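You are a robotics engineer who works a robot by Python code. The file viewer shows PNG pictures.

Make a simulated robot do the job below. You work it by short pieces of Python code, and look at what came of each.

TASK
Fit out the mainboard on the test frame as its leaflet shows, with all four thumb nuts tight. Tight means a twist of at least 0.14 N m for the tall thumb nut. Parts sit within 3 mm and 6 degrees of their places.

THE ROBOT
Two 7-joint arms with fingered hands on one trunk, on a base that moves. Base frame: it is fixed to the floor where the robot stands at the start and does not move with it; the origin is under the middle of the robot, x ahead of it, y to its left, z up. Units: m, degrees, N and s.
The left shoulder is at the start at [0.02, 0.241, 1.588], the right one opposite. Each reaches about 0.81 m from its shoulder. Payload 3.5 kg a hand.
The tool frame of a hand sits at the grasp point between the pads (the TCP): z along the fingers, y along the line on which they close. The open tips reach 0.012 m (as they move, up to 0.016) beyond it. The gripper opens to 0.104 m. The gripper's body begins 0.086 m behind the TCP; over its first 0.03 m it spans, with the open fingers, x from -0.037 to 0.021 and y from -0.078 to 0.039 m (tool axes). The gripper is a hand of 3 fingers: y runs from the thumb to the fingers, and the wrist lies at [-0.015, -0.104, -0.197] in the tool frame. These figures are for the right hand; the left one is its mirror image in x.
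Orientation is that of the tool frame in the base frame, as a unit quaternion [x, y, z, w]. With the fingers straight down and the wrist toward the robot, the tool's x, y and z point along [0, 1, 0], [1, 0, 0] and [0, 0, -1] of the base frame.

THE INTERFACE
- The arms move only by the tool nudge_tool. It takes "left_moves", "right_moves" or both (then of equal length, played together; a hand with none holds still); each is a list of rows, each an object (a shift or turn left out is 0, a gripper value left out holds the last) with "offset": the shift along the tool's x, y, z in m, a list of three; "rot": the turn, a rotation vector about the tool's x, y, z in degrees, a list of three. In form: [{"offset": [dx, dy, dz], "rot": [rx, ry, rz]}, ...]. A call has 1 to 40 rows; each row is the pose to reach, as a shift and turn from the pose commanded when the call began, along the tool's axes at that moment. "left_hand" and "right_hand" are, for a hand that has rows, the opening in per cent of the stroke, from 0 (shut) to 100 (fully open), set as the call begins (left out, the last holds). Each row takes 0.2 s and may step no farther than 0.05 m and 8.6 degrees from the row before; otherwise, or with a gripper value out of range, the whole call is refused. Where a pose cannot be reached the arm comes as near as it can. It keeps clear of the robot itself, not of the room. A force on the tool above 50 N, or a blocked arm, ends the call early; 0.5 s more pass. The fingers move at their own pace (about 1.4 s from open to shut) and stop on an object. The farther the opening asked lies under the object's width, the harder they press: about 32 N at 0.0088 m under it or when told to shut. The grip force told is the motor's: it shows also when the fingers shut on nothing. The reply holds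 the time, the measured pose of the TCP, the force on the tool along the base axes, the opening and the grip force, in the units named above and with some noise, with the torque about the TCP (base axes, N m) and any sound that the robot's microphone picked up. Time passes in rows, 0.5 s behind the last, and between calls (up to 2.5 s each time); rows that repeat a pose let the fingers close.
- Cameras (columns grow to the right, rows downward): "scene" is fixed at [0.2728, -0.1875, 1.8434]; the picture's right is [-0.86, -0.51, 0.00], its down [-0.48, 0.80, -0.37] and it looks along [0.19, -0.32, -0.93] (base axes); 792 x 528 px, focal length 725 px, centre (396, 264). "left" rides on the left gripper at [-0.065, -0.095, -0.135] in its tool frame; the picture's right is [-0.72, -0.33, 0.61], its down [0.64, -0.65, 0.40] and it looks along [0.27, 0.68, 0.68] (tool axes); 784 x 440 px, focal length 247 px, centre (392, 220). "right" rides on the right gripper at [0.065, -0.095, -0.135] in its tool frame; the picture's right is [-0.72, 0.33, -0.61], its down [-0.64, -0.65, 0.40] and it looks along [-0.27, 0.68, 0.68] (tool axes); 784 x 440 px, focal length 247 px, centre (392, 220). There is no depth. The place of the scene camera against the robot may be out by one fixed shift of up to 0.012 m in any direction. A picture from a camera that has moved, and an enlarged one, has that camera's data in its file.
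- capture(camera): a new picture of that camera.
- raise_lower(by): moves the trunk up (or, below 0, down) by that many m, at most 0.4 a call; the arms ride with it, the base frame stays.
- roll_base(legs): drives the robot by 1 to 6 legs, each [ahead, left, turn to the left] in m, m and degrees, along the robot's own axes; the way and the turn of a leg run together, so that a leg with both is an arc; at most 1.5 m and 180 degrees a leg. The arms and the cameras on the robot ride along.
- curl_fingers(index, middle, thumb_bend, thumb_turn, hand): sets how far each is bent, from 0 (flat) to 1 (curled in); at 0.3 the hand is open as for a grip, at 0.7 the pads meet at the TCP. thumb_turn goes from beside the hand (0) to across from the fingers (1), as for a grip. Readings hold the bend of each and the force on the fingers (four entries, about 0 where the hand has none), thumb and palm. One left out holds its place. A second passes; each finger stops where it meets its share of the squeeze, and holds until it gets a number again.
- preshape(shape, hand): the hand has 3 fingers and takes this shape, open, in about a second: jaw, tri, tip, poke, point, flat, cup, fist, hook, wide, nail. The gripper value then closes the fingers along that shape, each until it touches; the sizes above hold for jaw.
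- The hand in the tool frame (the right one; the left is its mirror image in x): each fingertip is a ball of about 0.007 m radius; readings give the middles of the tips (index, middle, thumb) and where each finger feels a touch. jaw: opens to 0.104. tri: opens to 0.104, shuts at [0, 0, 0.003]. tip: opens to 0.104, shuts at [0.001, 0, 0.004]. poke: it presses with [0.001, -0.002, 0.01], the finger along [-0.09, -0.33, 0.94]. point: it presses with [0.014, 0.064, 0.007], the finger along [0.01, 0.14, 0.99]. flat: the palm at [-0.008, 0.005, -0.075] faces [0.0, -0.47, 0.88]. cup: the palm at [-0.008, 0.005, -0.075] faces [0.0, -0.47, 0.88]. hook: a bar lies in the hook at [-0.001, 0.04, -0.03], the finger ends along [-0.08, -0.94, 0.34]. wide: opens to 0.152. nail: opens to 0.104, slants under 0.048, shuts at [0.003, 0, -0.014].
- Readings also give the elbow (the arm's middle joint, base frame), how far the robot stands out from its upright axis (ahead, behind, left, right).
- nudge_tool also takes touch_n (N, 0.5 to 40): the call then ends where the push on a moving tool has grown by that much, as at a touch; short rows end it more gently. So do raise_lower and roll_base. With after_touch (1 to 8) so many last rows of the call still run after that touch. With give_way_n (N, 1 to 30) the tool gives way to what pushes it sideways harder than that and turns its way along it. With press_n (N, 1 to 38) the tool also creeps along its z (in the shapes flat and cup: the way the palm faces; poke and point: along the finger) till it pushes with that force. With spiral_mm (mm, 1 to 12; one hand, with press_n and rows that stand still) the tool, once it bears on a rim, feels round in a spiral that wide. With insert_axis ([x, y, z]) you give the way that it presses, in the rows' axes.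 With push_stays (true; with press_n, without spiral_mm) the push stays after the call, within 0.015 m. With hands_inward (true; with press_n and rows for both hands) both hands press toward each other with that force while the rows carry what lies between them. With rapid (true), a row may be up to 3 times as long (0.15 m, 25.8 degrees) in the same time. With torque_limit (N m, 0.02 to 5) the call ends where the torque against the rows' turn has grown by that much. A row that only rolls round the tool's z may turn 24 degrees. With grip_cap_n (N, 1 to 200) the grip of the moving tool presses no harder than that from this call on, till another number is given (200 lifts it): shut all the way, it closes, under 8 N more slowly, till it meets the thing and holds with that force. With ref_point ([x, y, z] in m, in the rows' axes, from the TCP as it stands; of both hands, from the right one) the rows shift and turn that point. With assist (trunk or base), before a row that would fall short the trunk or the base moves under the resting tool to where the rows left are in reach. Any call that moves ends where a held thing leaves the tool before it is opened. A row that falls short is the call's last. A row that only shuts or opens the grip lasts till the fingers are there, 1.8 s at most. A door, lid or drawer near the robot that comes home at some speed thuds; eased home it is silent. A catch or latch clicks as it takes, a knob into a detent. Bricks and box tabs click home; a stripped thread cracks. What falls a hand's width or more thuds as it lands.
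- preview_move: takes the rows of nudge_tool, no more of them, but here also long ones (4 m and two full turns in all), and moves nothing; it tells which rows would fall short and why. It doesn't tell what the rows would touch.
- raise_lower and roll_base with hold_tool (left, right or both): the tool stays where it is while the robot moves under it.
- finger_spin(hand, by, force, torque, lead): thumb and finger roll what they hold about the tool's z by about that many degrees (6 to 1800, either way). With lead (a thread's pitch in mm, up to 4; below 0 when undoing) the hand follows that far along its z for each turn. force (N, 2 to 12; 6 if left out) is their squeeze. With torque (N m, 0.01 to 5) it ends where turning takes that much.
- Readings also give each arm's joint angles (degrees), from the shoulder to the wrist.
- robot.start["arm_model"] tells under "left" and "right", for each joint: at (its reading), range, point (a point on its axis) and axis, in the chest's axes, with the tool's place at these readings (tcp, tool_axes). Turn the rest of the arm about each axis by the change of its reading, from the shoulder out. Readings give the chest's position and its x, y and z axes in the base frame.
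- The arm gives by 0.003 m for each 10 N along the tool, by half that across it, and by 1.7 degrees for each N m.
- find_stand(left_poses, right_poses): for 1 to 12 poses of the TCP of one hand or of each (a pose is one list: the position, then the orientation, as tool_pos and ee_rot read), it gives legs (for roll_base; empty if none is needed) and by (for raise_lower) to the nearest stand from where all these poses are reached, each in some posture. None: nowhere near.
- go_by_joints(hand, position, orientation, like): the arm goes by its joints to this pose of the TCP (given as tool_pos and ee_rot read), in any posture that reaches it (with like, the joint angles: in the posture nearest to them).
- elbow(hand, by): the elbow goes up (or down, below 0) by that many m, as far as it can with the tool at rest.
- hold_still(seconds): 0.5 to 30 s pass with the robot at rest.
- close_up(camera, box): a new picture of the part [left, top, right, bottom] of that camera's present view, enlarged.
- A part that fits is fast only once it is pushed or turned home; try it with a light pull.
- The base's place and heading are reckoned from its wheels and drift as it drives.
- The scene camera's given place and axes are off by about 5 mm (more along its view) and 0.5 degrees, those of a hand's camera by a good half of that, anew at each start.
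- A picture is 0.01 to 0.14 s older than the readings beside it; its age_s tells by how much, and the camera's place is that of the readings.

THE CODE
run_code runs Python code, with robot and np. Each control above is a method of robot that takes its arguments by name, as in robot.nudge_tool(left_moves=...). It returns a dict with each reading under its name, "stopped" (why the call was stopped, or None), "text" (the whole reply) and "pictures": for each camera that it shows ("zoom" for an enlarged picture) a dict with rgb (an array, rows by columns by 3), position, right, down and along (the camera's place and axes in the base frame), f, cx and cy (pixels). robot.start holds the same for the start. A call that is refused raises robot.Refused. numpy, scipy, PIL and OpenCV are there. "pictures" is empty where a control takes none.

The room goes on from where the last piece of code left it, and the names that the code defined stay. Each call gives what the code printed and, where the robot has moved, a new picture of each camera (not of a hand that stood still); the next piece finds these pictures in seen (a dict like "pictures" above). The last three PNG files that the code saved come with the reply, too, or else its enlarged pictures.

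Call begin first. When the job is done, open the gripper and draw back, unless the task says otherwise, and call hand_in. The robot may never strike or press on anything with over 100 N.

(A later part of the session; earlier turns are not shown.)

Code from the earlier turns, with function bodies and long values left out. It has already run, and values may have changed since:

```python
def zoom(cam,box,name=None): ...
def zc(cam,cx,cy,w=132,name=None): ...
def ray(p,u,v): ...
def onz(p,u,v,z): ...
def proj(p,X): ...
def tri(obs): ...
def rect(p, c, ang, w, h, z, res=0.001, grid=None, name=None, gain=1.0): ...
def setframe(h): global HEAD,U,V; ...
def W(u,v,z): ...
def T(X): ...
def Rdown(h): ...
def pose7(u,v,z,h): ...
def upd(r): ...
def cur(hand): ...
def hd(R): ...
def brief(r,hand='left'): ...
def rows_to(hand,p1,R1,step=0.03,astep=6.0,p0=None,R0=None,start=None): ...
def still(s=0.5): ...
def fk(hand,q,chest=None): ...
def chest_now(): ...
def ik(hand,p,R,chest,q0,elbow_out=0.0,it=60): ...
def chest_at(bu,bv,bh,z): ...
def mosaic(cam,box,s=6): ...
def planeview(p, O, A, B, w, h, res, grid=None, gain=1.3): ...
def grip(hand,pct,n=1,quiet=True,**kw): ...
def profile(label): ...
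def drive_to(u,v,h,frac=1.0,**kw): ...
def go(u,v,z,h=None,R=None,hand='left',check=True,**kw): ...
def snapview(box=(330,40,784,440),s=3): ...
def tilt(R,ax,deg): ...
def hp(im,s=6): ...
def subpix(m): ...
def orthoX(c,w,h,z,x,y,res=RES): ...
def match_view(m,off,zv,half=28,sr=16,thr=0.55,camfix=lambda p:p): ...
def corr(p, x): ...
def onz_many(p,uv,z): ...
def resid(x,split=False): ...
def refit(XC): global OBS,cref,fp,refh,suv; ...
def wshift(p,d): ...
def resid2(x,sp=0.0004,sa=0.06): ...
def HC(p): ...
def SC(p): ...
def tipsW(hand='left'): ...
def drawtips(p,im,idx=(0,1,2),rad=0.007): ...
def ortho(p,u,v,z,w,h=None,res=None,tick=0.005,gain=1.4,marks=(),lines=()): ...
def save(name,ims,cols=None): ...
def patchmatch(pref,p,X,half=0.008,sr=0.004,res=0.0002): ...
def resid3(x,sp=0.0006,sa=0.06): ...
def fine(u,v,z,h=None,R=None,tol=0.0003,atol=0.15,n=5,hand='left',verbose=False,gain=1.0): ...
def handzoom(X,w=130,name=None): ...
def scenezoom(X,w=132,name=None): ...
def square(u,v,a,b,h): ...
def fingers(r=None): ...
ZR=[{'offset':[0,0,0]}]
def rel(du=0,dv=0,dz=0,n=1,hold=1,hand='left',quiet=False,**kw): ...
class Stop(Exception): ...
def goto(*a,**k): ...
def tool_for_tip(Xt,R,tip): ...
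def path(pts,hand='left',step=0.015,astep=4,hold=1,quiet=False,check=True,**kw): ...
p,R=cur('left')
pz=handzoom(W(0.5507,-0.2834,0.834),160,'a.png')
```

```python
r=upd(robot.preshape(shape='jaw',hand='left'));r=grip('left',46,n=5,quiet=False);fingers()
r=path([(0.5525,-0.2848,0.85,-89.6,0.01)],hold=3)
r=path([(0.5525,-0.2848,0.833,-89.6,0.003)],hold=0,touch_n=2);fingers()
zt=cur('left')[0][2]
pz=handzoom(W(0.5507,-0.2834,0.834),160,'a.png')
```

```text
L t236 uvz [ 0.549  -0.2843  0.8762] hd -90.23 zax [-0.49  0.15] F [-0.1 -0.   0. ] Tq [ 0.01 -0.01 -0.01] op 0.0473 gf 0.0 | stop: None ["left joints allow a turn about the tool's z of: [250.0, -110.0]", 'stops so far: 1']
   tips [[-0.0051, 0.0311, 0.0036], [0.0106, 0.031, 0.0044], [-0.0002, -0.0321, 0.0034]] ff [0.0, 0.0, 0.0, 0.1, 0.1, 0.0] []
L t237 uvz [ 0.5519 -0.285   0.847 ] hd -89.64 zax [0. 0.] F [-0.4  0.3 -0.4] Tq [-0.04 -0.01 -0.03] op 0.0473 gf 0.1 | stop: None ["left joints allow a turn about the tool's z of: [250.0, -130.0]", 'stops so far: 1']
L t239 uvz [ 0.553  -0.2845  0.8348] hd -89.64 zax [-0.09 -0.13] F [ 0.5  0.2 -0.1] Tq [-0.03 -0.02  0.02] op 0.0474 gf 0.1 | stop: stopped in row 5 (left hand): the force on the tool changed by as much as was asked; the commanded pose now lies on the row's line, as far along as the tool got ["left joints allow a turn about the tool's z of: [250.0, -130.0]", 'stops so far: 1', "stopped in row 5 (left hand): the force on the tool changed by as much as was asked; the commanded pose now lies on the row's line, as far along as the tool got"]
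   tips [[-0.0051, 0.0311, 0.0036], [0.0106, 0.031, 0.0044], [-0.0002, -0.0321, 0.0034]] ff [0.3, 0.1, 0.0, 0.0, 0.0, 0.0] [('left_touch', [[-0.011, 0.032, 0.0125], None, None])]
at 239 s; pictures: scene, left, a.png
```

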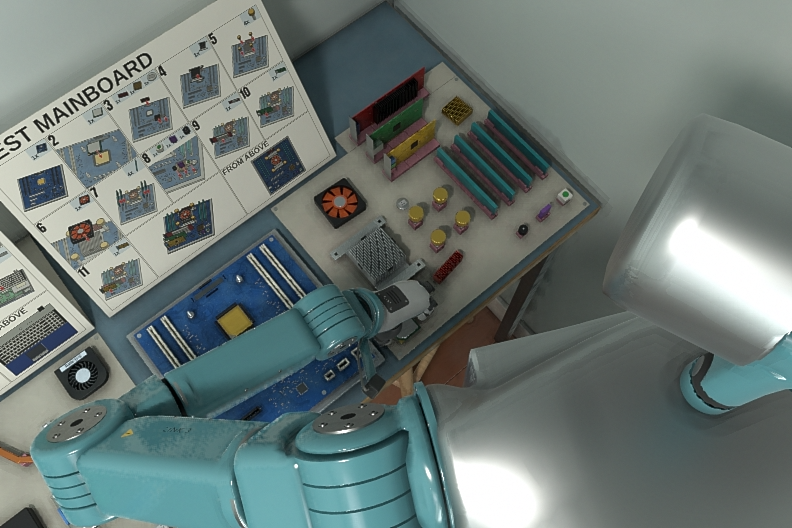

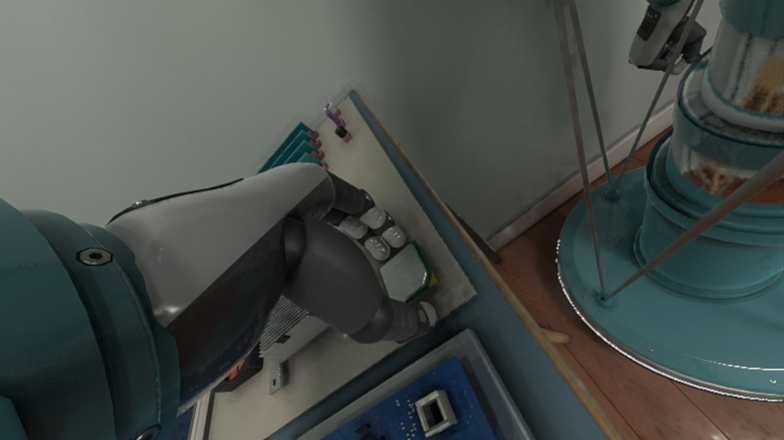

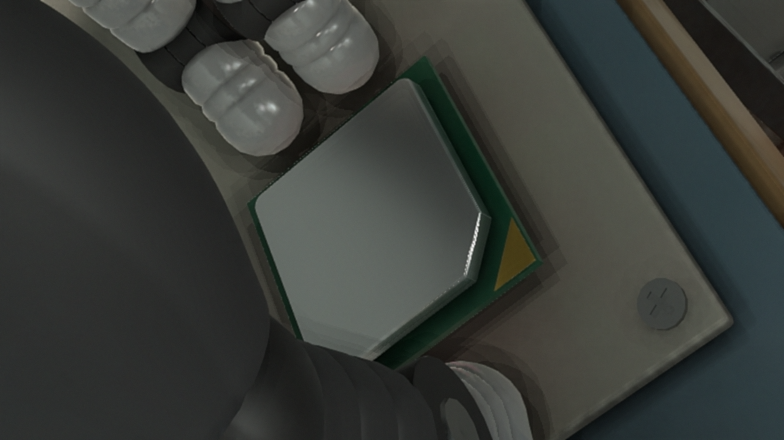

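```python
r=rel(dz=0.0025,n=2,hold=3)
r=upd(robot.nudge_tool(left_moves=ZR*10,left_hand=0,grip_cap_n=6));brief(r);fingers()
r=rel(dz=0.006,n=2);fingers()
ims=[]
for i in range(2):
    p,R=cur('left');pz=handzoom(p+R@np.array([0,0,0.004]),130);ims.append(pz['rgb'][:,100:700])
    if i<1: r=still(5);fingers()
save('a.png',ims)
```

```text
L t240 uvz [ 0.5531 -0.2852  0.8378] hd -89.64 zax [-0.09 -0.13] F [-0.1  0.2 -0.2] Tq [-0.02 -0.01  0.02] op 0.0474 gf 0.2 | stop: None ["left joints allow a turn about the tool's z of: [250.0, -130.0]", 'stops so far: 1']
L t242 uvz [ 0.5523 -0.2849  0.8388] hd -89.64 zax [0. 0.] F [-0.3 -0.5  2.5] Tq [-0.03 -0.02  0.03] op 0.0339 gf 4.6 | stop: None ["left joints allow a turn about the tool's z of: [250.0, -130.0]", 'stops so far: 1']
   tips [[-0.0062, 0.0217, 0.0045], [0.0109, 0.0224, 0.0026], [-0.0001, -0.0251, 0.0021]] ff [2.9, 1.3, 0.0, 0.0, 4.0, 0.0] [('left_touch', [[-0.0067, 0.0175, 0.0061], [0.011, 0.0179, 0.0054], [-0.0003, -0.0204, 0.0059]])]
L t244 uvz [ 0.5533 -0.2833  0.8433] hd -89.64 zax [-0.09 -0.13] F [-0.5 -0.5  1.2] Tq [0.03 0.02 0.02] op 0.0277 gf 5.5 | stop: None ["left joints allow a turn about the tool's z of: [250.0, -130.0]", 'stops so far: 1']
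   tips [[-0.0063, 0.0161, 0.003], [0.0115, 0.019, 0.0025], [-0.0008, -0.0189, 0.0017]] ff [0.7, 0.5, 0.0, 0.0, 1.1, 0.0] [('left_touch', [[-0.0056, 0.015, 0.0091], [0.0108, 0.0146, 0.0091], [-0.0006, -0.0175, 0.0086]])]
   tips [[-0.0065, 0.0154, 0.0034], [0.0108, 0.0183, 0.0031], [-0.0007, -0.0153, 0.0032]] ff [1.5, 1.3, 0.1, 0.0, 2.5, 0.0] [('left_touch', [[-0.0072, 0.0159, 0.0105], [0.0112, 0.0151, 0.0101], [0.0024, -0.0166, 0.0097]])]
at 249 s; pictures: scene, left, a.png
```

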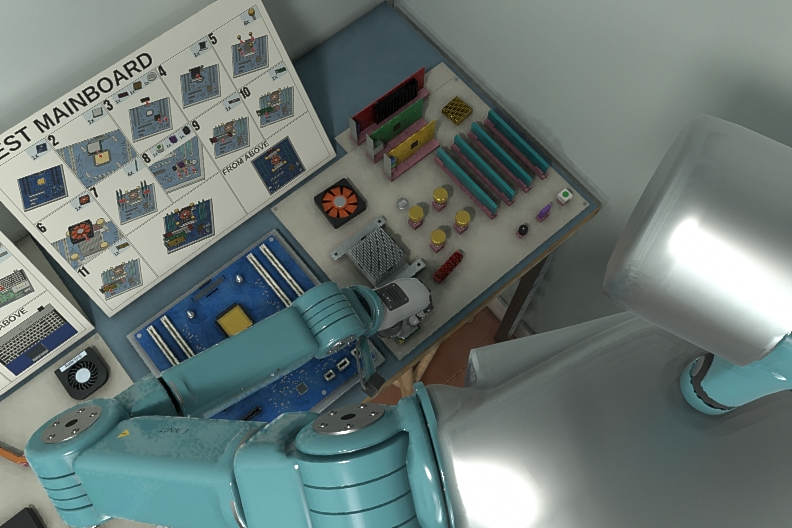

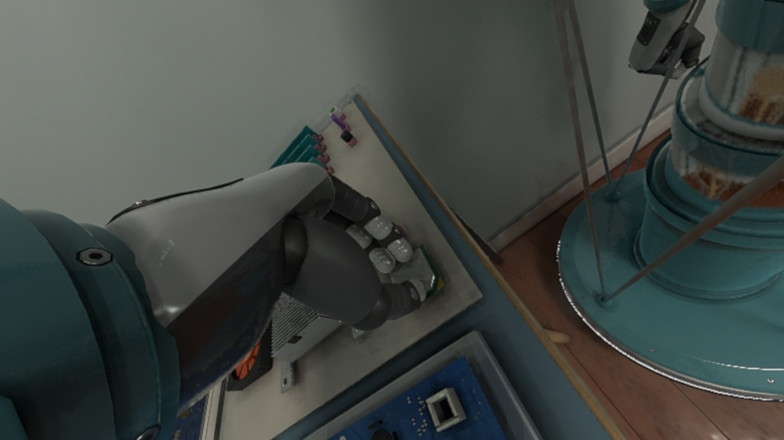

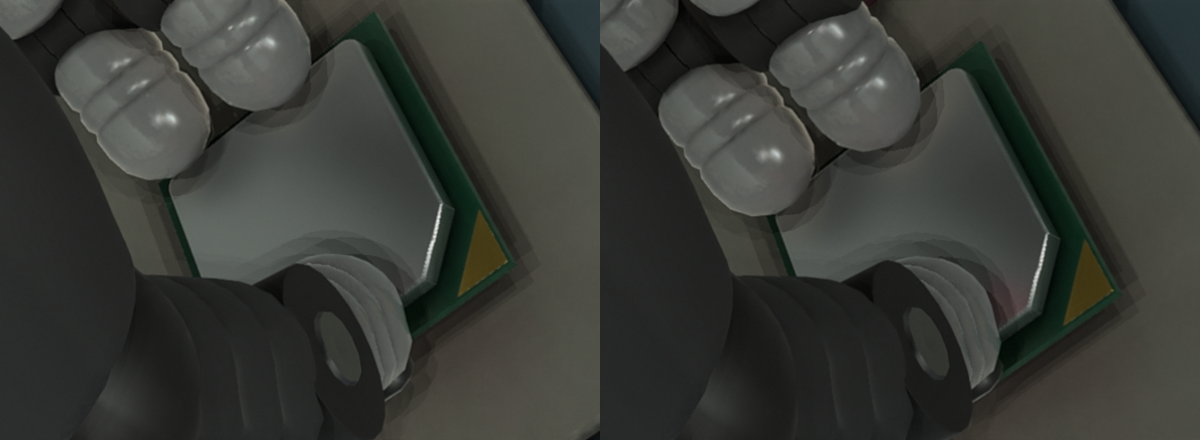

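```python
r=grip('left',46,n=5,quiet=False);fingers()
pz=handzoom(W(0.5507,-0.2834,0.834),160);tp=T(tipsW())
save('b.png',ortho(pz,0.5507,-0.2834,0.8328,0.08,res=0.00012,tick=0.002,marks=tp,lines=[square(0.5537,-0.2845,0.0375,0.0375,0.4)]))
```

```text
L t250 uvz [ 0.5525 -0.2848  0.8443] hd -89.64 zax [-0.09 -0.13] F [0.2 0.3 0.2] Tq [-0.03  0.01 -0.02] op 0.0471 gf 0.0 | stop: None ["left joints allow a turn about the tool's z of: [250.0, -130.0]", 'stops so far: 1']
   tips [[-0.0058, 0.0313, 0.0043], [0.0112, 0.0307, 0.004], [-0.0001, -0.0314, 0.003]] ff [0.0, 0.0, 0.1, 0.0, 0.0, 0.1] []
at 250 s; pictures: scene, left, b.png
```

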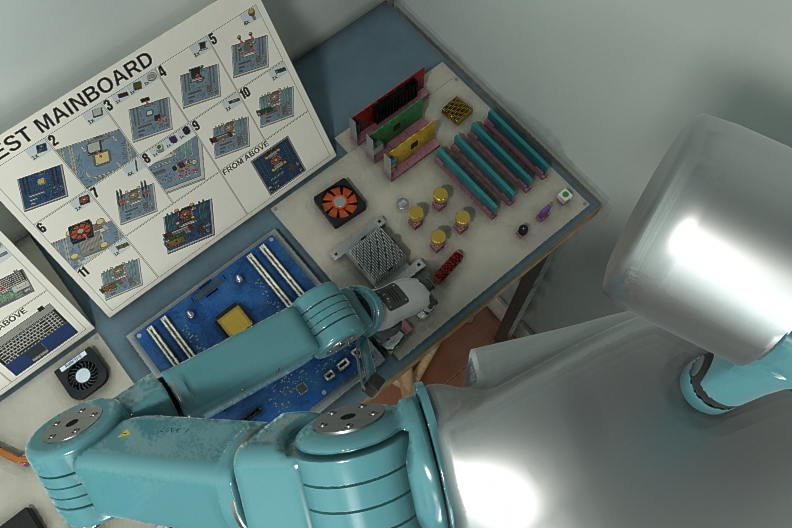

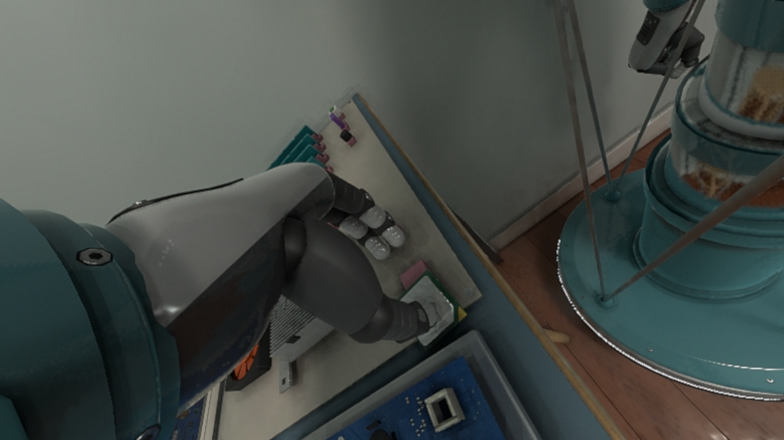

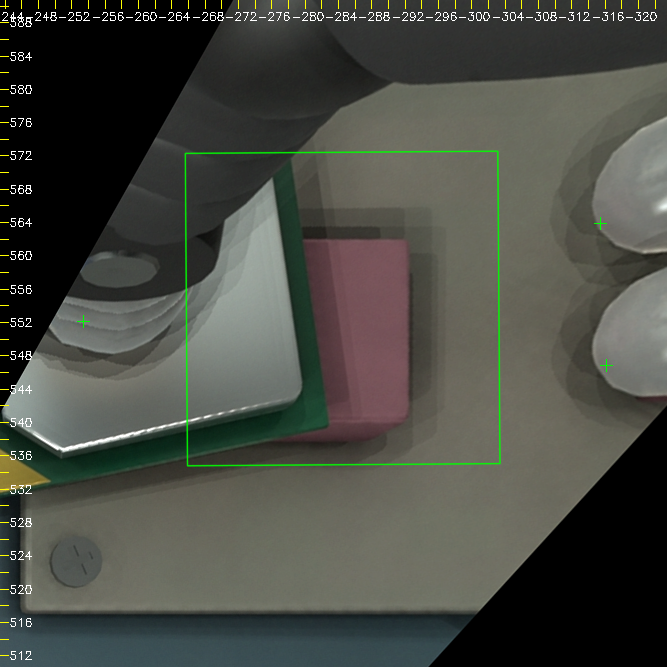

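```python
r=rel(dz=0.06,n=6)
r=go(0.60,-0.30,0.93,-90)
pz=handzoom(W(0.5507,-0.265,0.83),130,'a.png');ps=scenezoom(W(0.5507,-0.265,0.83),100,'c.png')
save('b.png',[ortho(q,0.5507,-0.265,0.828,0.08,res=0.00012,tick=0.002) for q in (pz,ps)])
```

```text
L t252 uvz [ 0.5532 -0.2855  0.902 ] hd -89.64 zax [-0.09 -0.13] F [ 0.7 -0.5  0.4] Tq [0.03 0.04 0.01] op 0.0471 gf 0.0 | stop: None ["left joints allow a turn about the tool's z of: [240.0, -30.0]", 'stops so far: 1']
L t253 uvz [ 0.6011 -0.2999  0.9318] hd -89.76 zax [-0.21 -0.15] F [ 0.1 -0.3  0.2] Tq [0.01 0.03 0.  ] op 0.0471 gf 0.1 | stop: None ["left joints allow a turn about the tool's z of: [210.0, -80.0]", 'stops so far: 1']
at 253 s; pictures: scene, left, a.png, c.png, b.png
```

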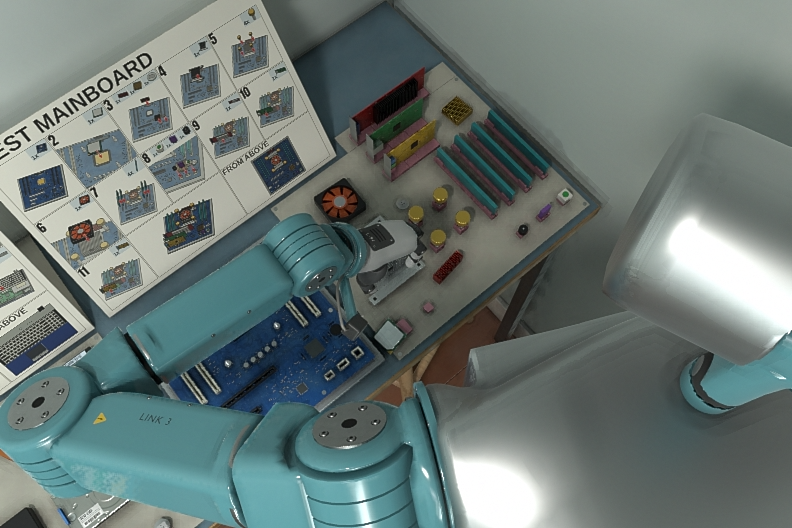

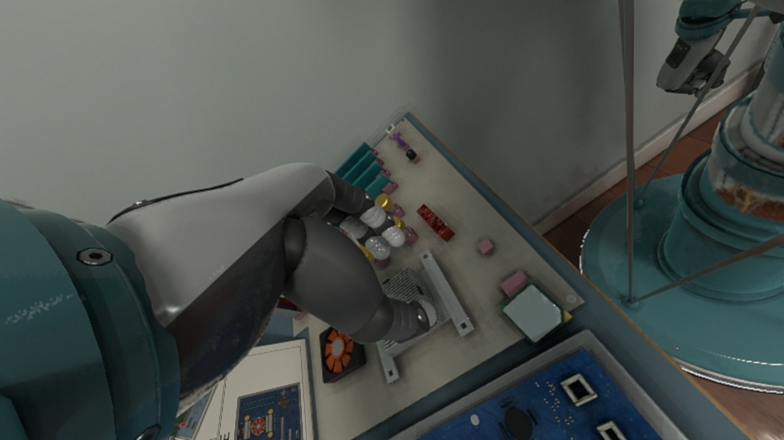

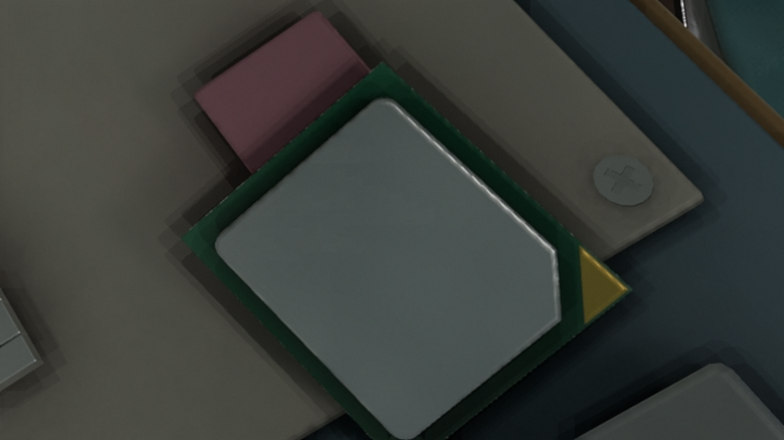

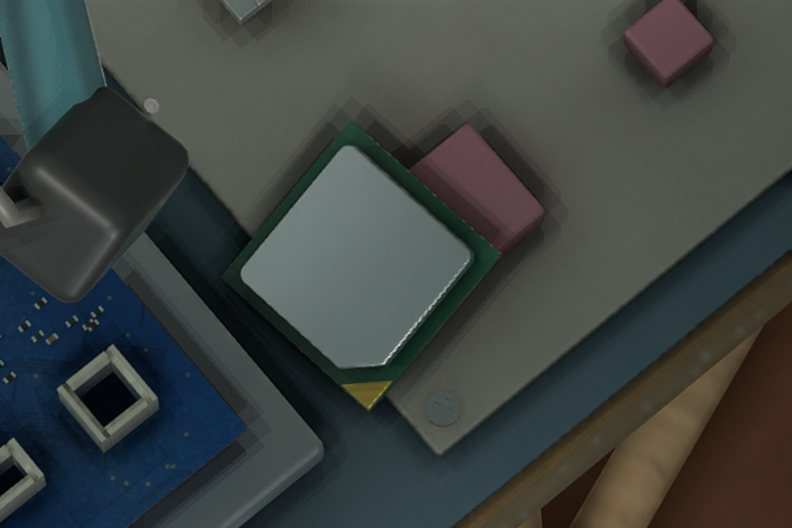

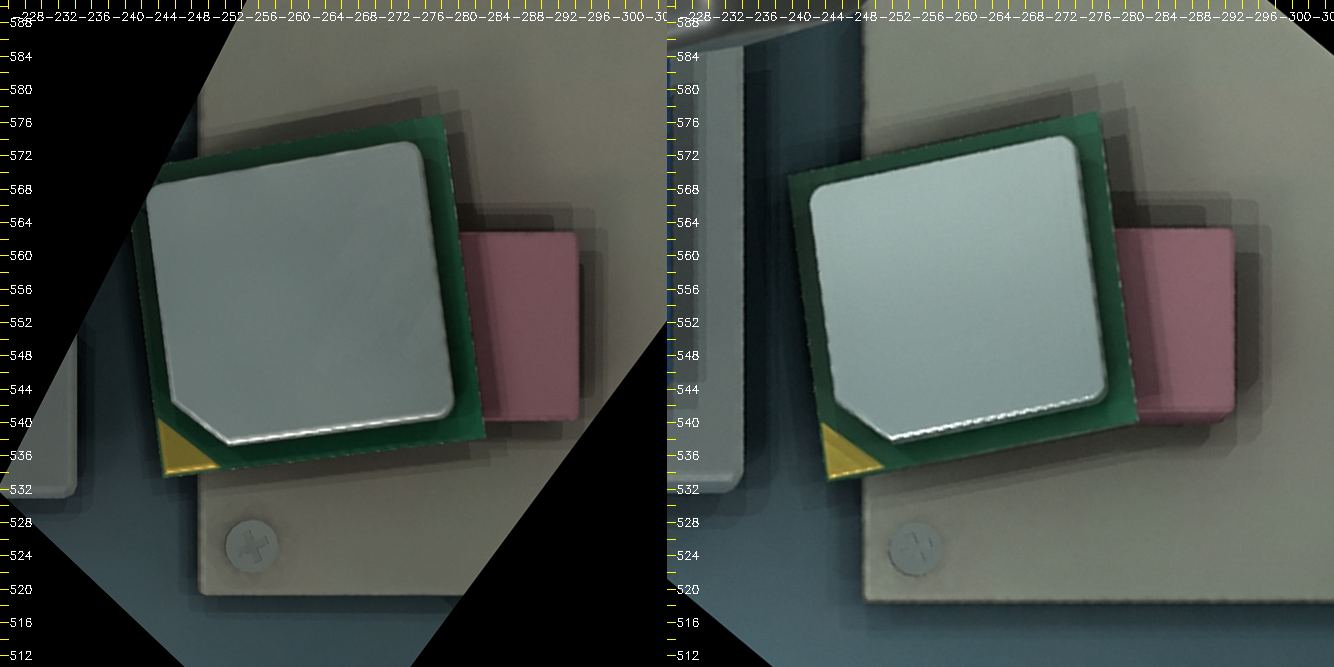

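```python
r=upd(robot.preshape(shape='point',hand='left'));r=still(1.5);fingers()
R=Rdown(-80);tip=r['left_fingertips'][0]
X=T(tool_for_tip(W(0.553,-0.2735,0.89),R,tip));r=go(*X,R=R,hold=2);fingers()
tip=r['left_fingertips'][0]
X=T(tool_for_tip(W(0.553,-0.2735,0.853),R,tip));r=go(*X,R=R,step=0.008,hold=4);fingers()
tp=T(tipsW());print(tp)
pz=handzoom(W(0.553,-0.27,0.835),130,'a.png');ps=scenezoom(W(0.5507,-0.265,0.83),100,'c.png')
save('b.png',[ortho(q,0.5507,-0.265,0.8322,0.08,res=0.00012,tick=0.002,marks=tp[[0]]) for q in (pz,ps)])
```

```text
tips [[-0.0139, 0.0618, -0.0005], [0.0086, -0.0077, -0.0581], [-0.0168, 0.0312, -0.0271]] ff [0.1, 0.0, 0.0, 0.1, 0.0, 0.0] []
L t258 uvz [ 0.5574 -0.208   0.8893] hd -80.40 zax [-0.08  0.33] F [0.2 0.4 0.5] Tq [-0.02  0.    0.  ] op 0.096 gf 0.1 | stop: None ["left joints allow a turn about the tool's z of: [250.0, -10.0]", 'stops so far: 1']
   tips [[-0.0139, 0.0618, -0.0005], [0.0086, -0.0077, -0.0581], [-0.0168, 0.0312, -0.0271]] ff [0.0, 0.0, 0.0, 0.1, 0.0, 0.1] []
L t260 uvz [ 0.5555 -0.2112  0.8544] hd -79.94 zax [0.22 0.06] F [ 1.  -0.2 -1.1] Tq [-0.01  0.01 -0.03] op 0.096 gf 0.0 | stop: None ["left joints allow a turn about the tool's z of: [250.0, -130.0]", 'stops so far: 1']
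   tips [[-0.0139, 0.0618, -0.0005], [0.0086, -0.0077, -0.0581], [-0.0168, 0.0312, -0.0271]] ff [0.0, 0.1, 0.0, 0.0, 0.0, 0.1] []
[[ 0.5526 -0.2745  0.8548]
 [ 0.5624 -0.2021  0.9125]
 [ 0.5443 -0.2449  0.8814]]
at 260 s; pictures: scene, left, a.png, c.png, b.png
```

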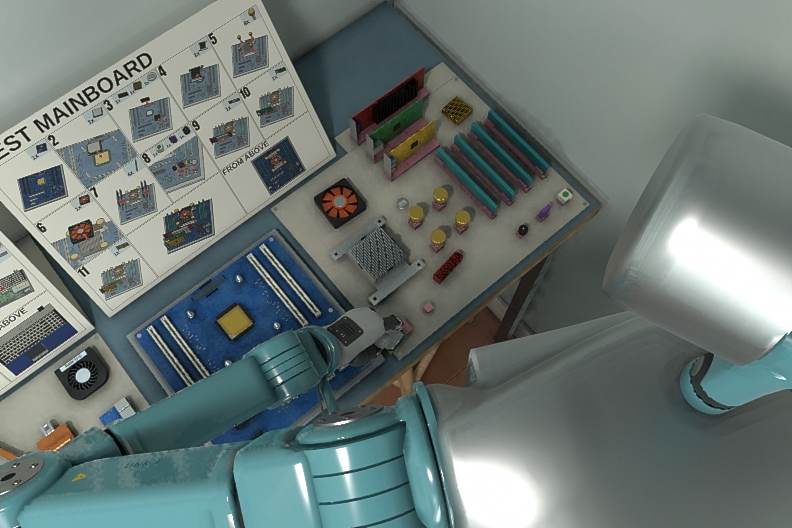

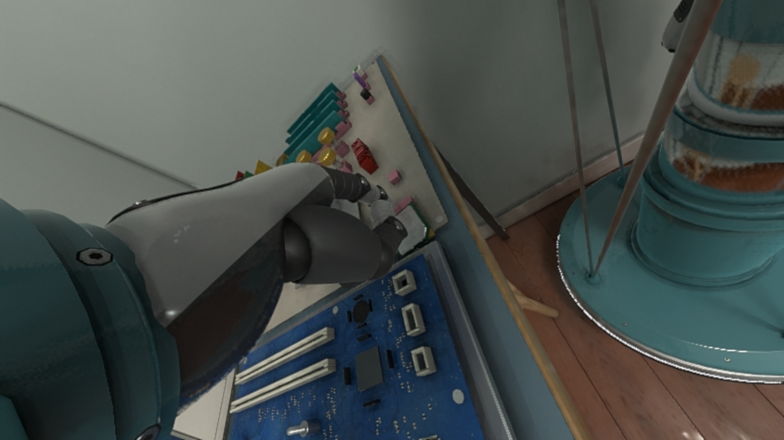

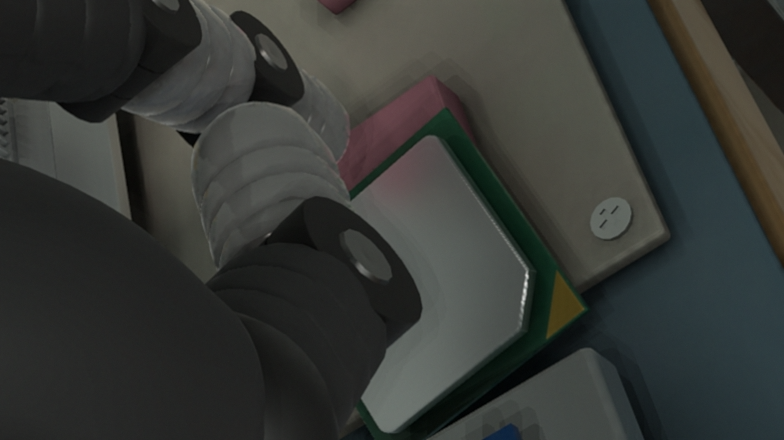

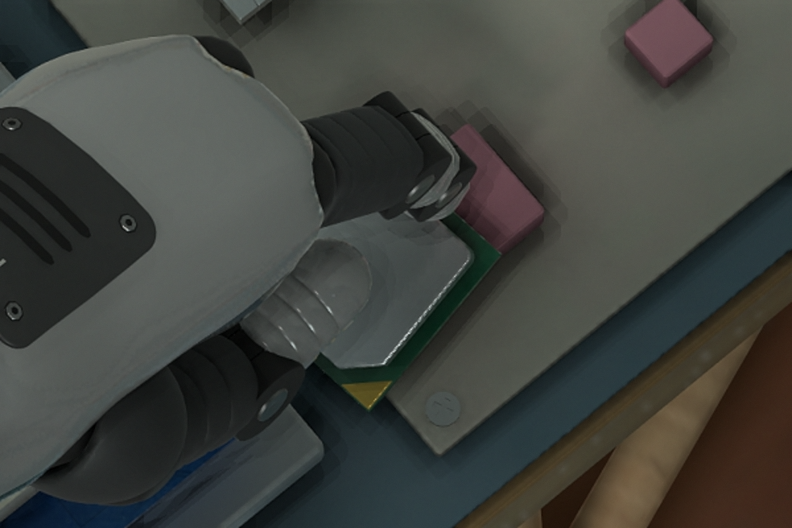

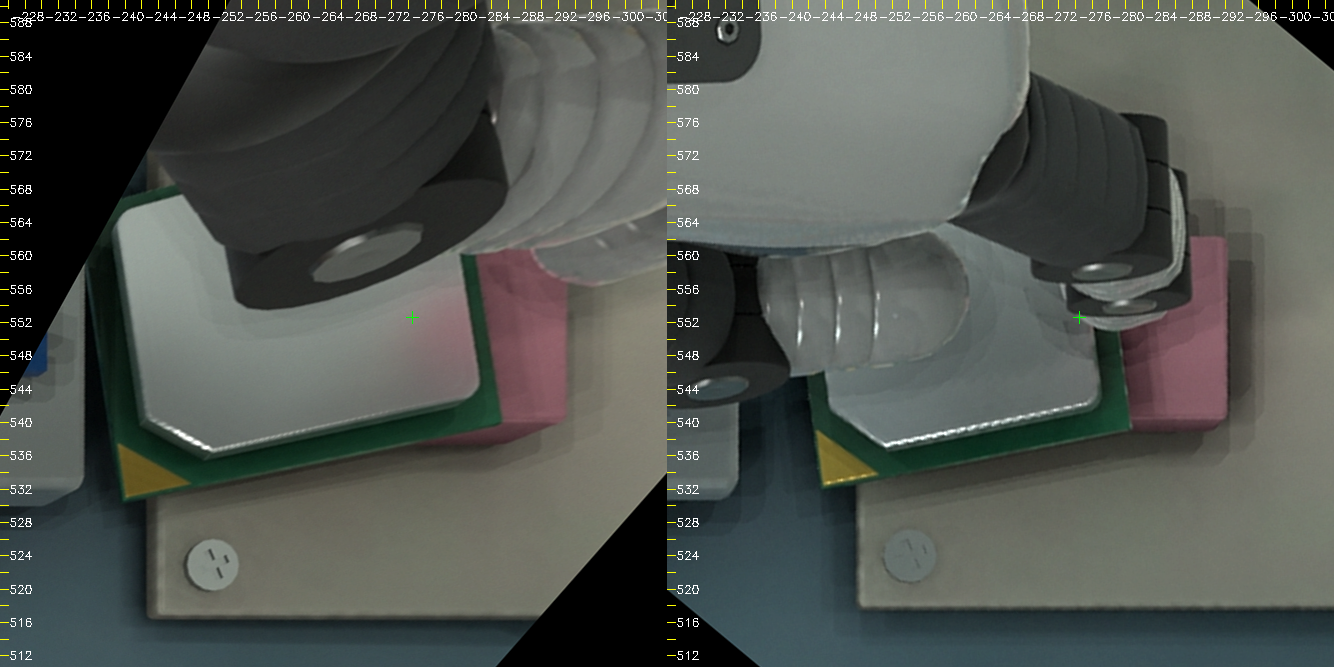

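```python
r=rel(dv=0.0085,du=0.0005,n=2,hold=3);print(T(tipsW())[0])
r=rel(dz=-0.014,n=7,hold=0,touch_n=1.5);fingers();print(T(tipsW())[0])
r=upd(robot.nudge_tool(left_moves=ZR*5,press_n=2.5));brief(r);fingers();print(T(tipsW())[0])
p,R=cur('left')
rows=rows_to('left',p+W(-0.001,-0.017,0),R,0.0015);rows+=[rows[-1]]*2
r=upd(robot.nudge_tool(left_moves=rows,press_n=2.5,insert_axis=[0,0,1]));brief(r);fingers();tp=T(tipsW());print(tp[0])
pz=handzoom(W(0.553,-0.27,0.835),130,'a.png');ps=scenezoom(W(0.5507,-0.265,0.83),100,'c.png')
save('b.png',[ortho(q,0.5507,-0.27,0.8338,0.08,res=0.00012,tick=0.002,marks=tp[[0]]) for q in (pz,ps)])
```

```text
L t261 uvz [ 0.5566 -0.2033  0.8522] hd -79.94 zax [0.22 0.06] F [-0.2  0.5  0.3] Tq [ 0.02  0.01 -0.01] op 0.096 gf 0.1 | stop: None ["left joints allow a turn about the tool's z of: [0.0, -130.0]", 'stops so far: 1']
[ 0.5537 -0.2666  0.8526]
L t263 uvz [ 0.5567 -0.2026  0.8413] hd -79.94 zax [ 0.25 -0.05] F [-0.  -0.2  0.3] Tq [-0.04 -0.   -0.01] op 0.0 gf 0.0 | stop: stopped in row 7 (left hand): the force on the tool changed by as much as was asked; the commanded pose now lies on the row's line, as far along as the tool got ["left joints allow a turn about the tool's z of: [10.0, -140.0]", 'stops so far: 1', "stopped in row 7 (left hand): the force on the tool changed by as much as was asked; the commanded pose now lies on the row's line, as far along as the tool got"]
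   tips [[-0.0146, 0.0633, 0.0], [0.0086, -0.0077, -0.0581], [-0.0168, 0.0312, -0.0271]] ff [1.0, 0.1, 0.1, 0.0, 0.1, 0.0] [('left_touch', [[-0.0172, 0.0672, 0.0045], None, None])]
[ 0.5534 -0.2675  0.8413]
L t264 uvz [ 0.5566 -0.2021  0.8414] hd -80.06 zax [ 0.17 -0.19] F [-0.6  0.4  1.2] Tq [-0.11  0.02  0.01] op 0.096 gf 0.1 | stop: None ["left joints allow a turn about the tool's z of: [10.0, -140.0]", 'stops so far: 1']
   tips [[-0.0133, 0.0625, -0.0001], [0.0086, -0.0077, -0.0581], [-0.0168, 0.0312, -0.0271]] ff [1.8, 0.0, 0.1, 0.0, 0.0, 0.0] [('left_touch', [[-0.0168, 0.067, 0.0047], None, None])]
[ 0.5543 -0.266   0.8417]
L t267 uvz [ 0.5553 -0.2205  0.8404] hd -80.06 zax [ 0.22 -0.42] F [0.1 0.6 3.2] Tq [-0.19  0.01 -0.01] op 0.0 gf 0.2 | stop: None ["left joints allow a turn about the tool's z of: [250.0, -130.0]", 'stops so far: 1']
   tips [[-0.0139, 0.0625, 0.0], [0.0086, -0.0077, -0.0581], [-0.0168, 0.0312, -0.0271]] ff [3.0, 0.1, 0.1, 0.0, 0.0, 0.1] [('left_touch', [[-0.0136, 0.0622, 0.0062], None, None])]
[ 0.5524 -0.2845  0.8409]
at 267 s; pictures: scene, left, a.png, c.png, b.png
```

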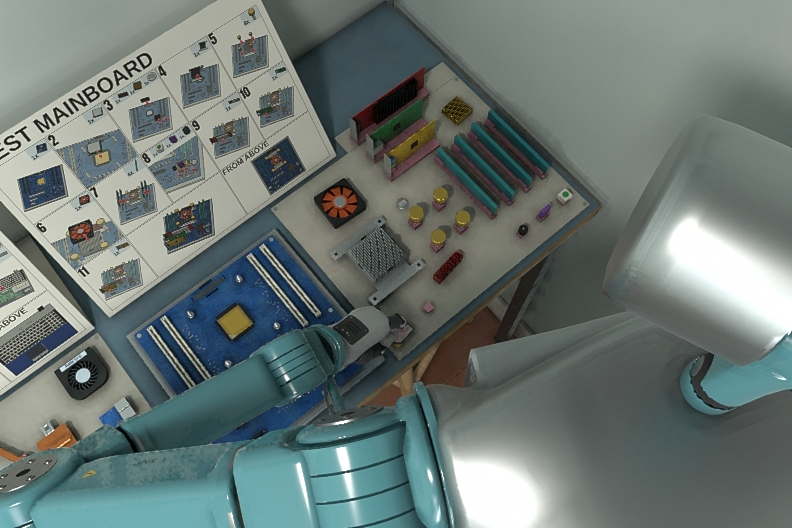

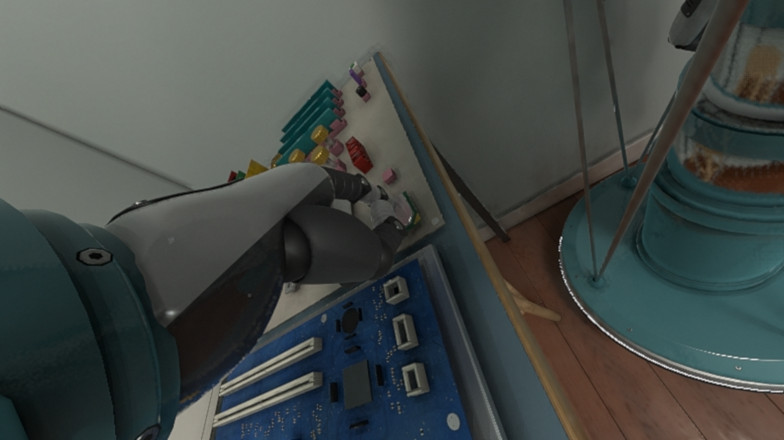

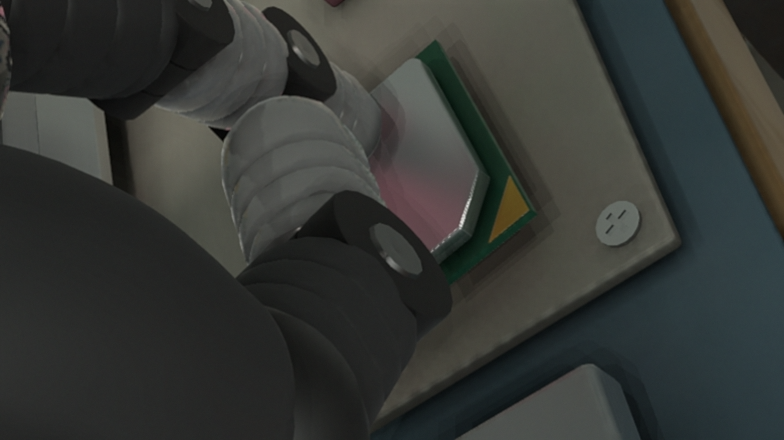

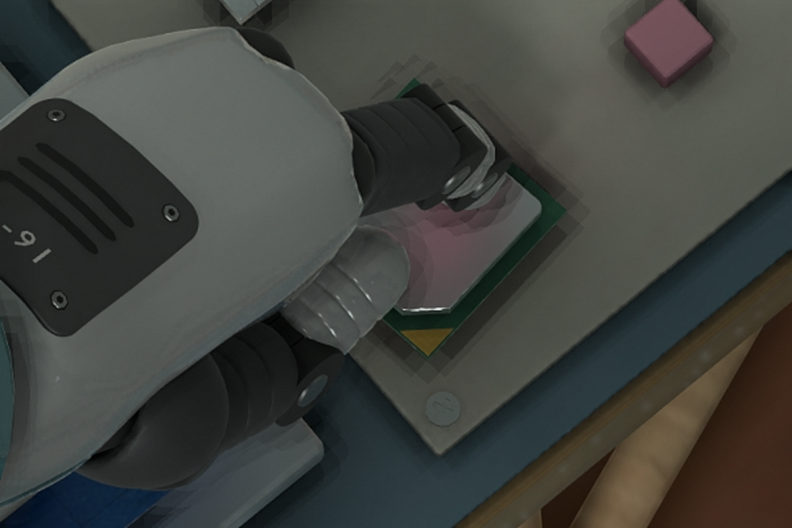

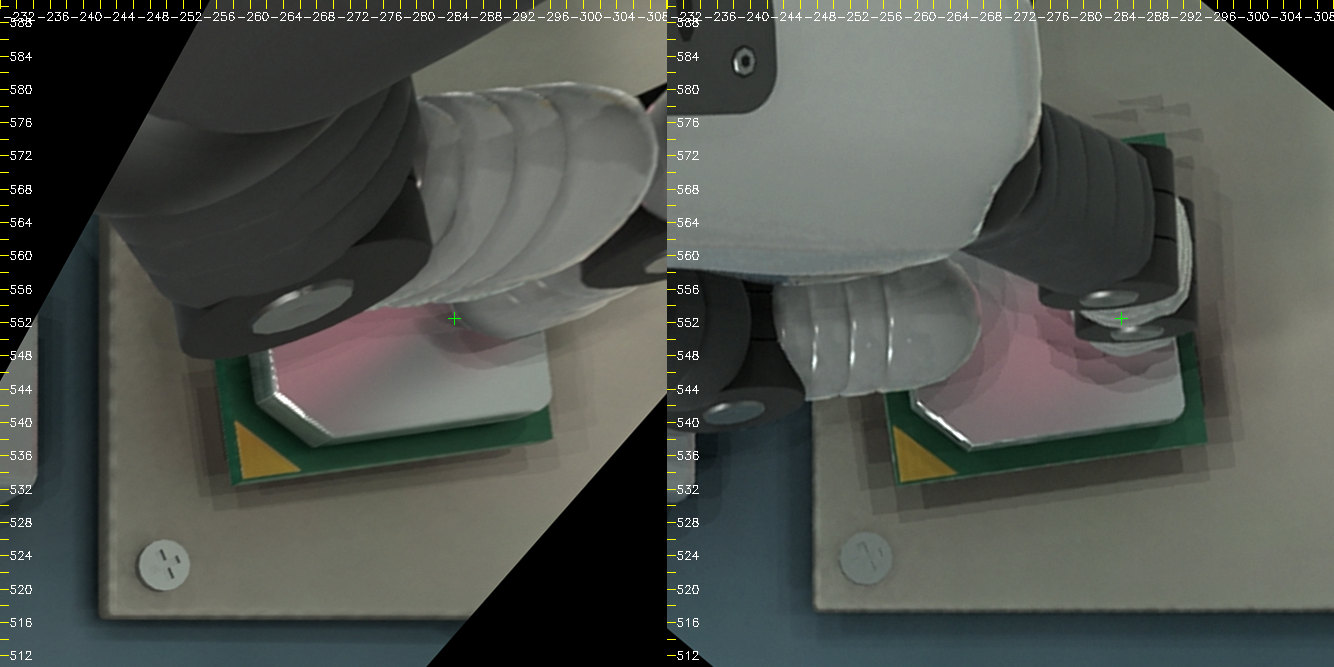

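```python
r=rel(dz=0.006,n=2);r=rel(dv=0.0095,n=2,hold=2)
r=rel(dz=-0.008,n=5,hold=0,touch_n=1.5)
r=upd(robot.nudge_tool(left_moves=ZR*4,press_n=2.5,insert_axis=[0,0,1]));print(T(tipsW())[0])
p,R=cur('left')
rows=rows_to('left',p+W(-0.002,-0.007,0),R,0.0015);rows+=[rows[-1]]*2
r=upd(robot.nudge_tool(left_moves=rows,press_n=2.5,insert_axis=[0,0,1]));brief(r);print(T(tipsW())[0])
r=rel(dz=0.045,n=6)
r=upd(robot.preshape(shape='jaw',hand='left'));r=grip('left',47,n=5,quiet=False)
r=go(0.551,-0.281,0.88,-83,hold=3)
pz=handzoom(W(0.553,-0.28,0.835),130,'a.png');ps=scenezoom(W(0.5507,-0.28,0.83),100)
save('b.png',[ortho(q,0.5507,-0.28,0.8338,0.08,res=0.00012,tick=0.002) for q in (pz,ps)])
```

```text
L t268 uvz [ 0.5563 -0.2202  0.8451] hd -79.94 zax [0.08 0.14] F [-0.3  0.3 -0.1] Tq [-0.    0.01  0.  ] op 0.0961 gf 0.1 | stop: None ["left joints allow a turn about the tool's z of: [250.0, -130.0]", 'stops so far: 1']
L t269 uvz [ 0.5551 -0.2099  0.8449] hd -79.94 zax [0.08 0.14] F [-0.6 -0.   1.4] Tq [ 0.    0.02 -0.01] op 0.0961 gf 0.0 | stop: None ["left joints allow a turn about the tool's z of: [250.0, -130.0]", 'stops so far: 1']
L t270 uvz [ 0.5549 -0.21    0.8412] hd -79.94 zax [ 0.17 -0.19] F [ 0.3 -0.4  0.5] Tq [-0.09  0.02  0.02] op 0.0961 gf 0.0 | stop: stopped in row 5 (left hand): the force on the tool changed by as much as was asked; the commanded pose now lies on the row's line, as far along as the tool got ["left joints allow a turn about the tool's z of: [250.0, -140.0]", 'stops so far: 1', "stopped in row 5 (left hand): the force on the tool changed by as much as was asked; the commanded pose now lies on the row's line, as far along as the tool got"]
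[ 0.552  -0.2747  0.8409]
L t273 uvz [ 0.5533 -0.2182  0.8401] hd -79.94 zax [ 0.28 -0.17] F [0.2 1.3 2.5] Tq [-0.19 -0.02  0.03] op 0.0961 gf 0.0 | stop: None ["left joints allow a turn about the tool's z of: [250.0, -130.0]", 'stops so far: 1']
[ 0.5511 -0.2822  0.8401]
L t275 uvz [ 0.552  -0.2183  0.8834] hd -79.94 zax [0.19 0.17] F [ 0.1 -0.7  0.1] Tq [ 0.01 -0.04 -0.01] op 0.0961 gf 0.0 | stop: None ["left joints allow a turn about the tool's z of: [260.0, -20.0]", 'stops so far: 1']
L t278 uvz [ 0.5535 -0.2172  0.8829] hd -79.94 zax [0.19 0.17] F [-0.6 -0.1 -0.6] Tq [-0.    0.03  0.  ] op 0.0485 gf 0.1 | stop: None ["left joints allow a turn about the tool's z of: [260.0, -20.0]", 'stops so far: 1']
L t279 uvz [ 0.5508 -0.2822  0.8816] hd -83.05 zax [-0.17 -0.27] F [ 0.8 -0.6 -1.2] Tq [-0.03 -0.02  0.  ] op 0.0485 gf 0.0 | stop: None ["left joints allow a turn about the tool's z of: [260.0, -80.0]", 'stops so far: 1']
at 279 s; pictures: scene, left, a.png, b.png
```

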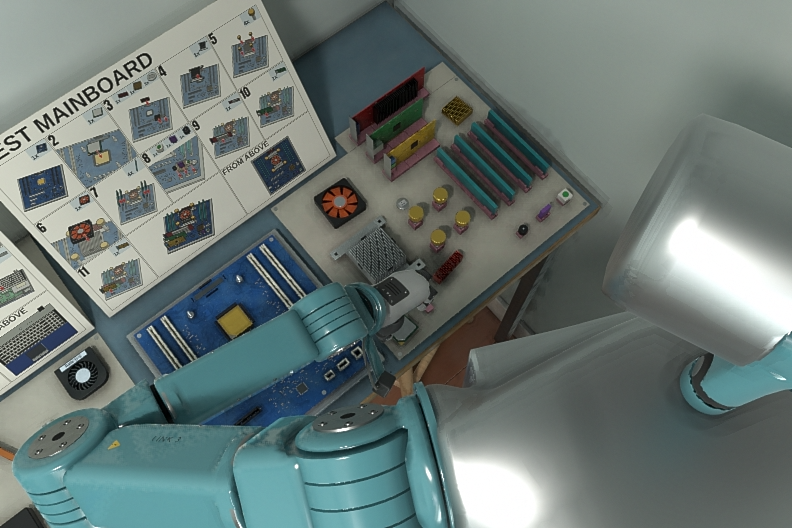

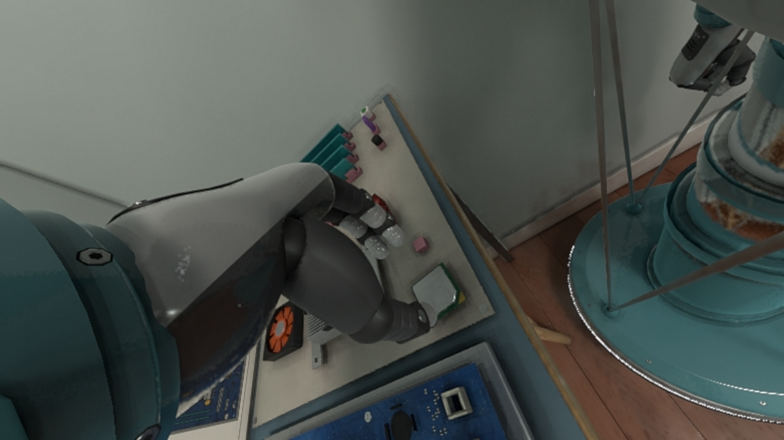

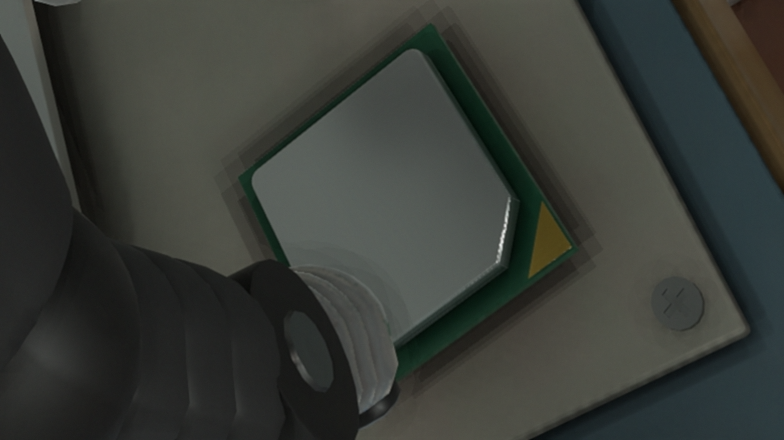

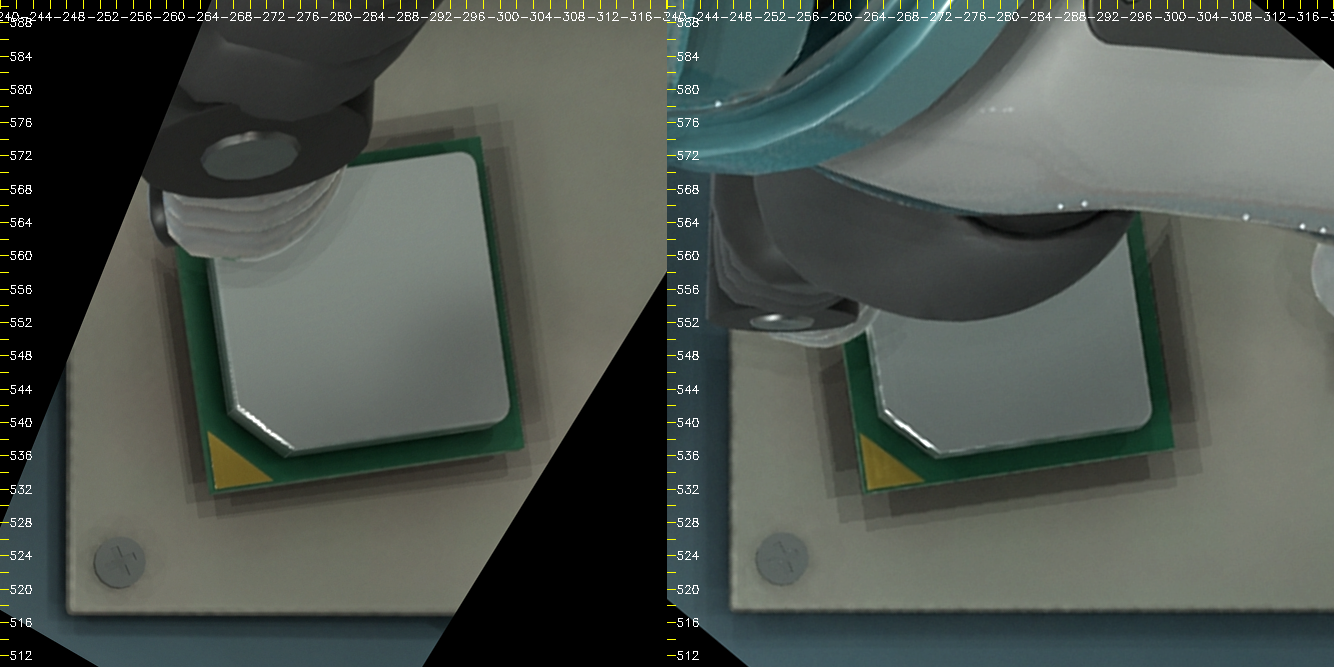

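```python
r=path([(0.5522,-0.2813,0.848,-82,0.008)],hold=3)
r=path([(0.5522,-0.2813,0.832,-82,0.003)],hold=0,touch_n=2);fingers()
r=upd(robot.nudge_tool(left_moves=ZR*4,press_n=1.5));brief(r);fingers()
r=upd(robot.nudge_tool(left_moves=ZR*10,left_hand=0,grip_cap_n=5));brief(r);fingers()
p,R=cur('left');pz=handzoom(p+R@np.array([0,0,0.004]),130,'a.png')
```

```text
L t281 uvz [ 0.5511 -0.2816  0.8483] hd -82.12 zax [0.09 0.14] F [-0.3  0.1  0.5] Tq [0.01 0.   0.03] op 0.0485 gf 0.0 | stop: None ["left joints allow a turn about the tool's z of: [260.0, -120.0]", 'stops so far: 1']
L t283 uvz [ 0.5534 -0.281   0.8354] hd -82.12 zax [0.11 0.03] F [-0.1 -0.3  0.3] Tq [-0.03 -0.03 -0.01] op 0.0485 gf 0.1 | stop: stopped in row 6 (left hand): the force on the tool changed by as much as was asked; the commanded pose now lies on the row's line, as far along as the tool got ["left joints allow a turn about the tool's z of: [250.0, -120.0]", 'stops so far: 1', "stopped in row 6 (left hand): the force on the tool changed by as much as was asked; the commanded pose now lies on the row's line, as far along as the tool got"]
   tips [[-0.006, 0.0308, 0.0044], [0.0109, 0.0323, 0.004], [-0.0004, -0.0318, 0.0029]] ff [0.6, 0.0, 0.0, 0.0, 0.1, 0.0] [('left_touch', [[-0.0095, 0.0338, 0.0129], None, None])]
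L t284 uvz [ 0.5533 -0.2813  0.8352] hd -82.12 zax [ 0.14 -0.09] F [-0.   1.3  2.2] Tq [-0.03  0.01 -0.03] op 0.0488 gf 0.0 | stop: None ["left joints allow a turn about the tool's z of: [250.0, -120.0]", 'stops so far: 1']
   tips [[-0.0054, 0.0326, 0.0041], [0.0109, 0.0323, 0.004], [-0.0004, -0.0318, 0.0029]] ff [1.4, 0.9, 0.1, 0.0, 0.0, 0.0] [('left_touch', [[-0.0092, 0.0334, 0.0123], [0.0066, 0.0296, 0.0125], None])]
L t286 uvz [ 0.5535 -0.2814  0.8354] hd -82.01 zax [ 0.14 -0.09] F [ 0.2 -1.1  2.7] Tq [-0.05 -0.01  0.02] op 0.0311 gf 5.0 | stop: None ["left joints allow a turn about the tool's z of: [250.0, -120.0]", 'stops so far: 1']
   tips [[-0.0057, 0.0196, 0.0042], [0.0109, 0.019, 0.0044], [0.0002, -0.029, 0.0028]] ff [5.5, 2.6, 0.0, 0.1, 5.6, 0.1] [('left_touch', [[-0.008, 0.0172, 0.0072], [0.0105, 0.0138, 0.0042], [0.0005, -0.0236, 0.0029]])]
at 286 s; pictures: scene, left, a.png
```

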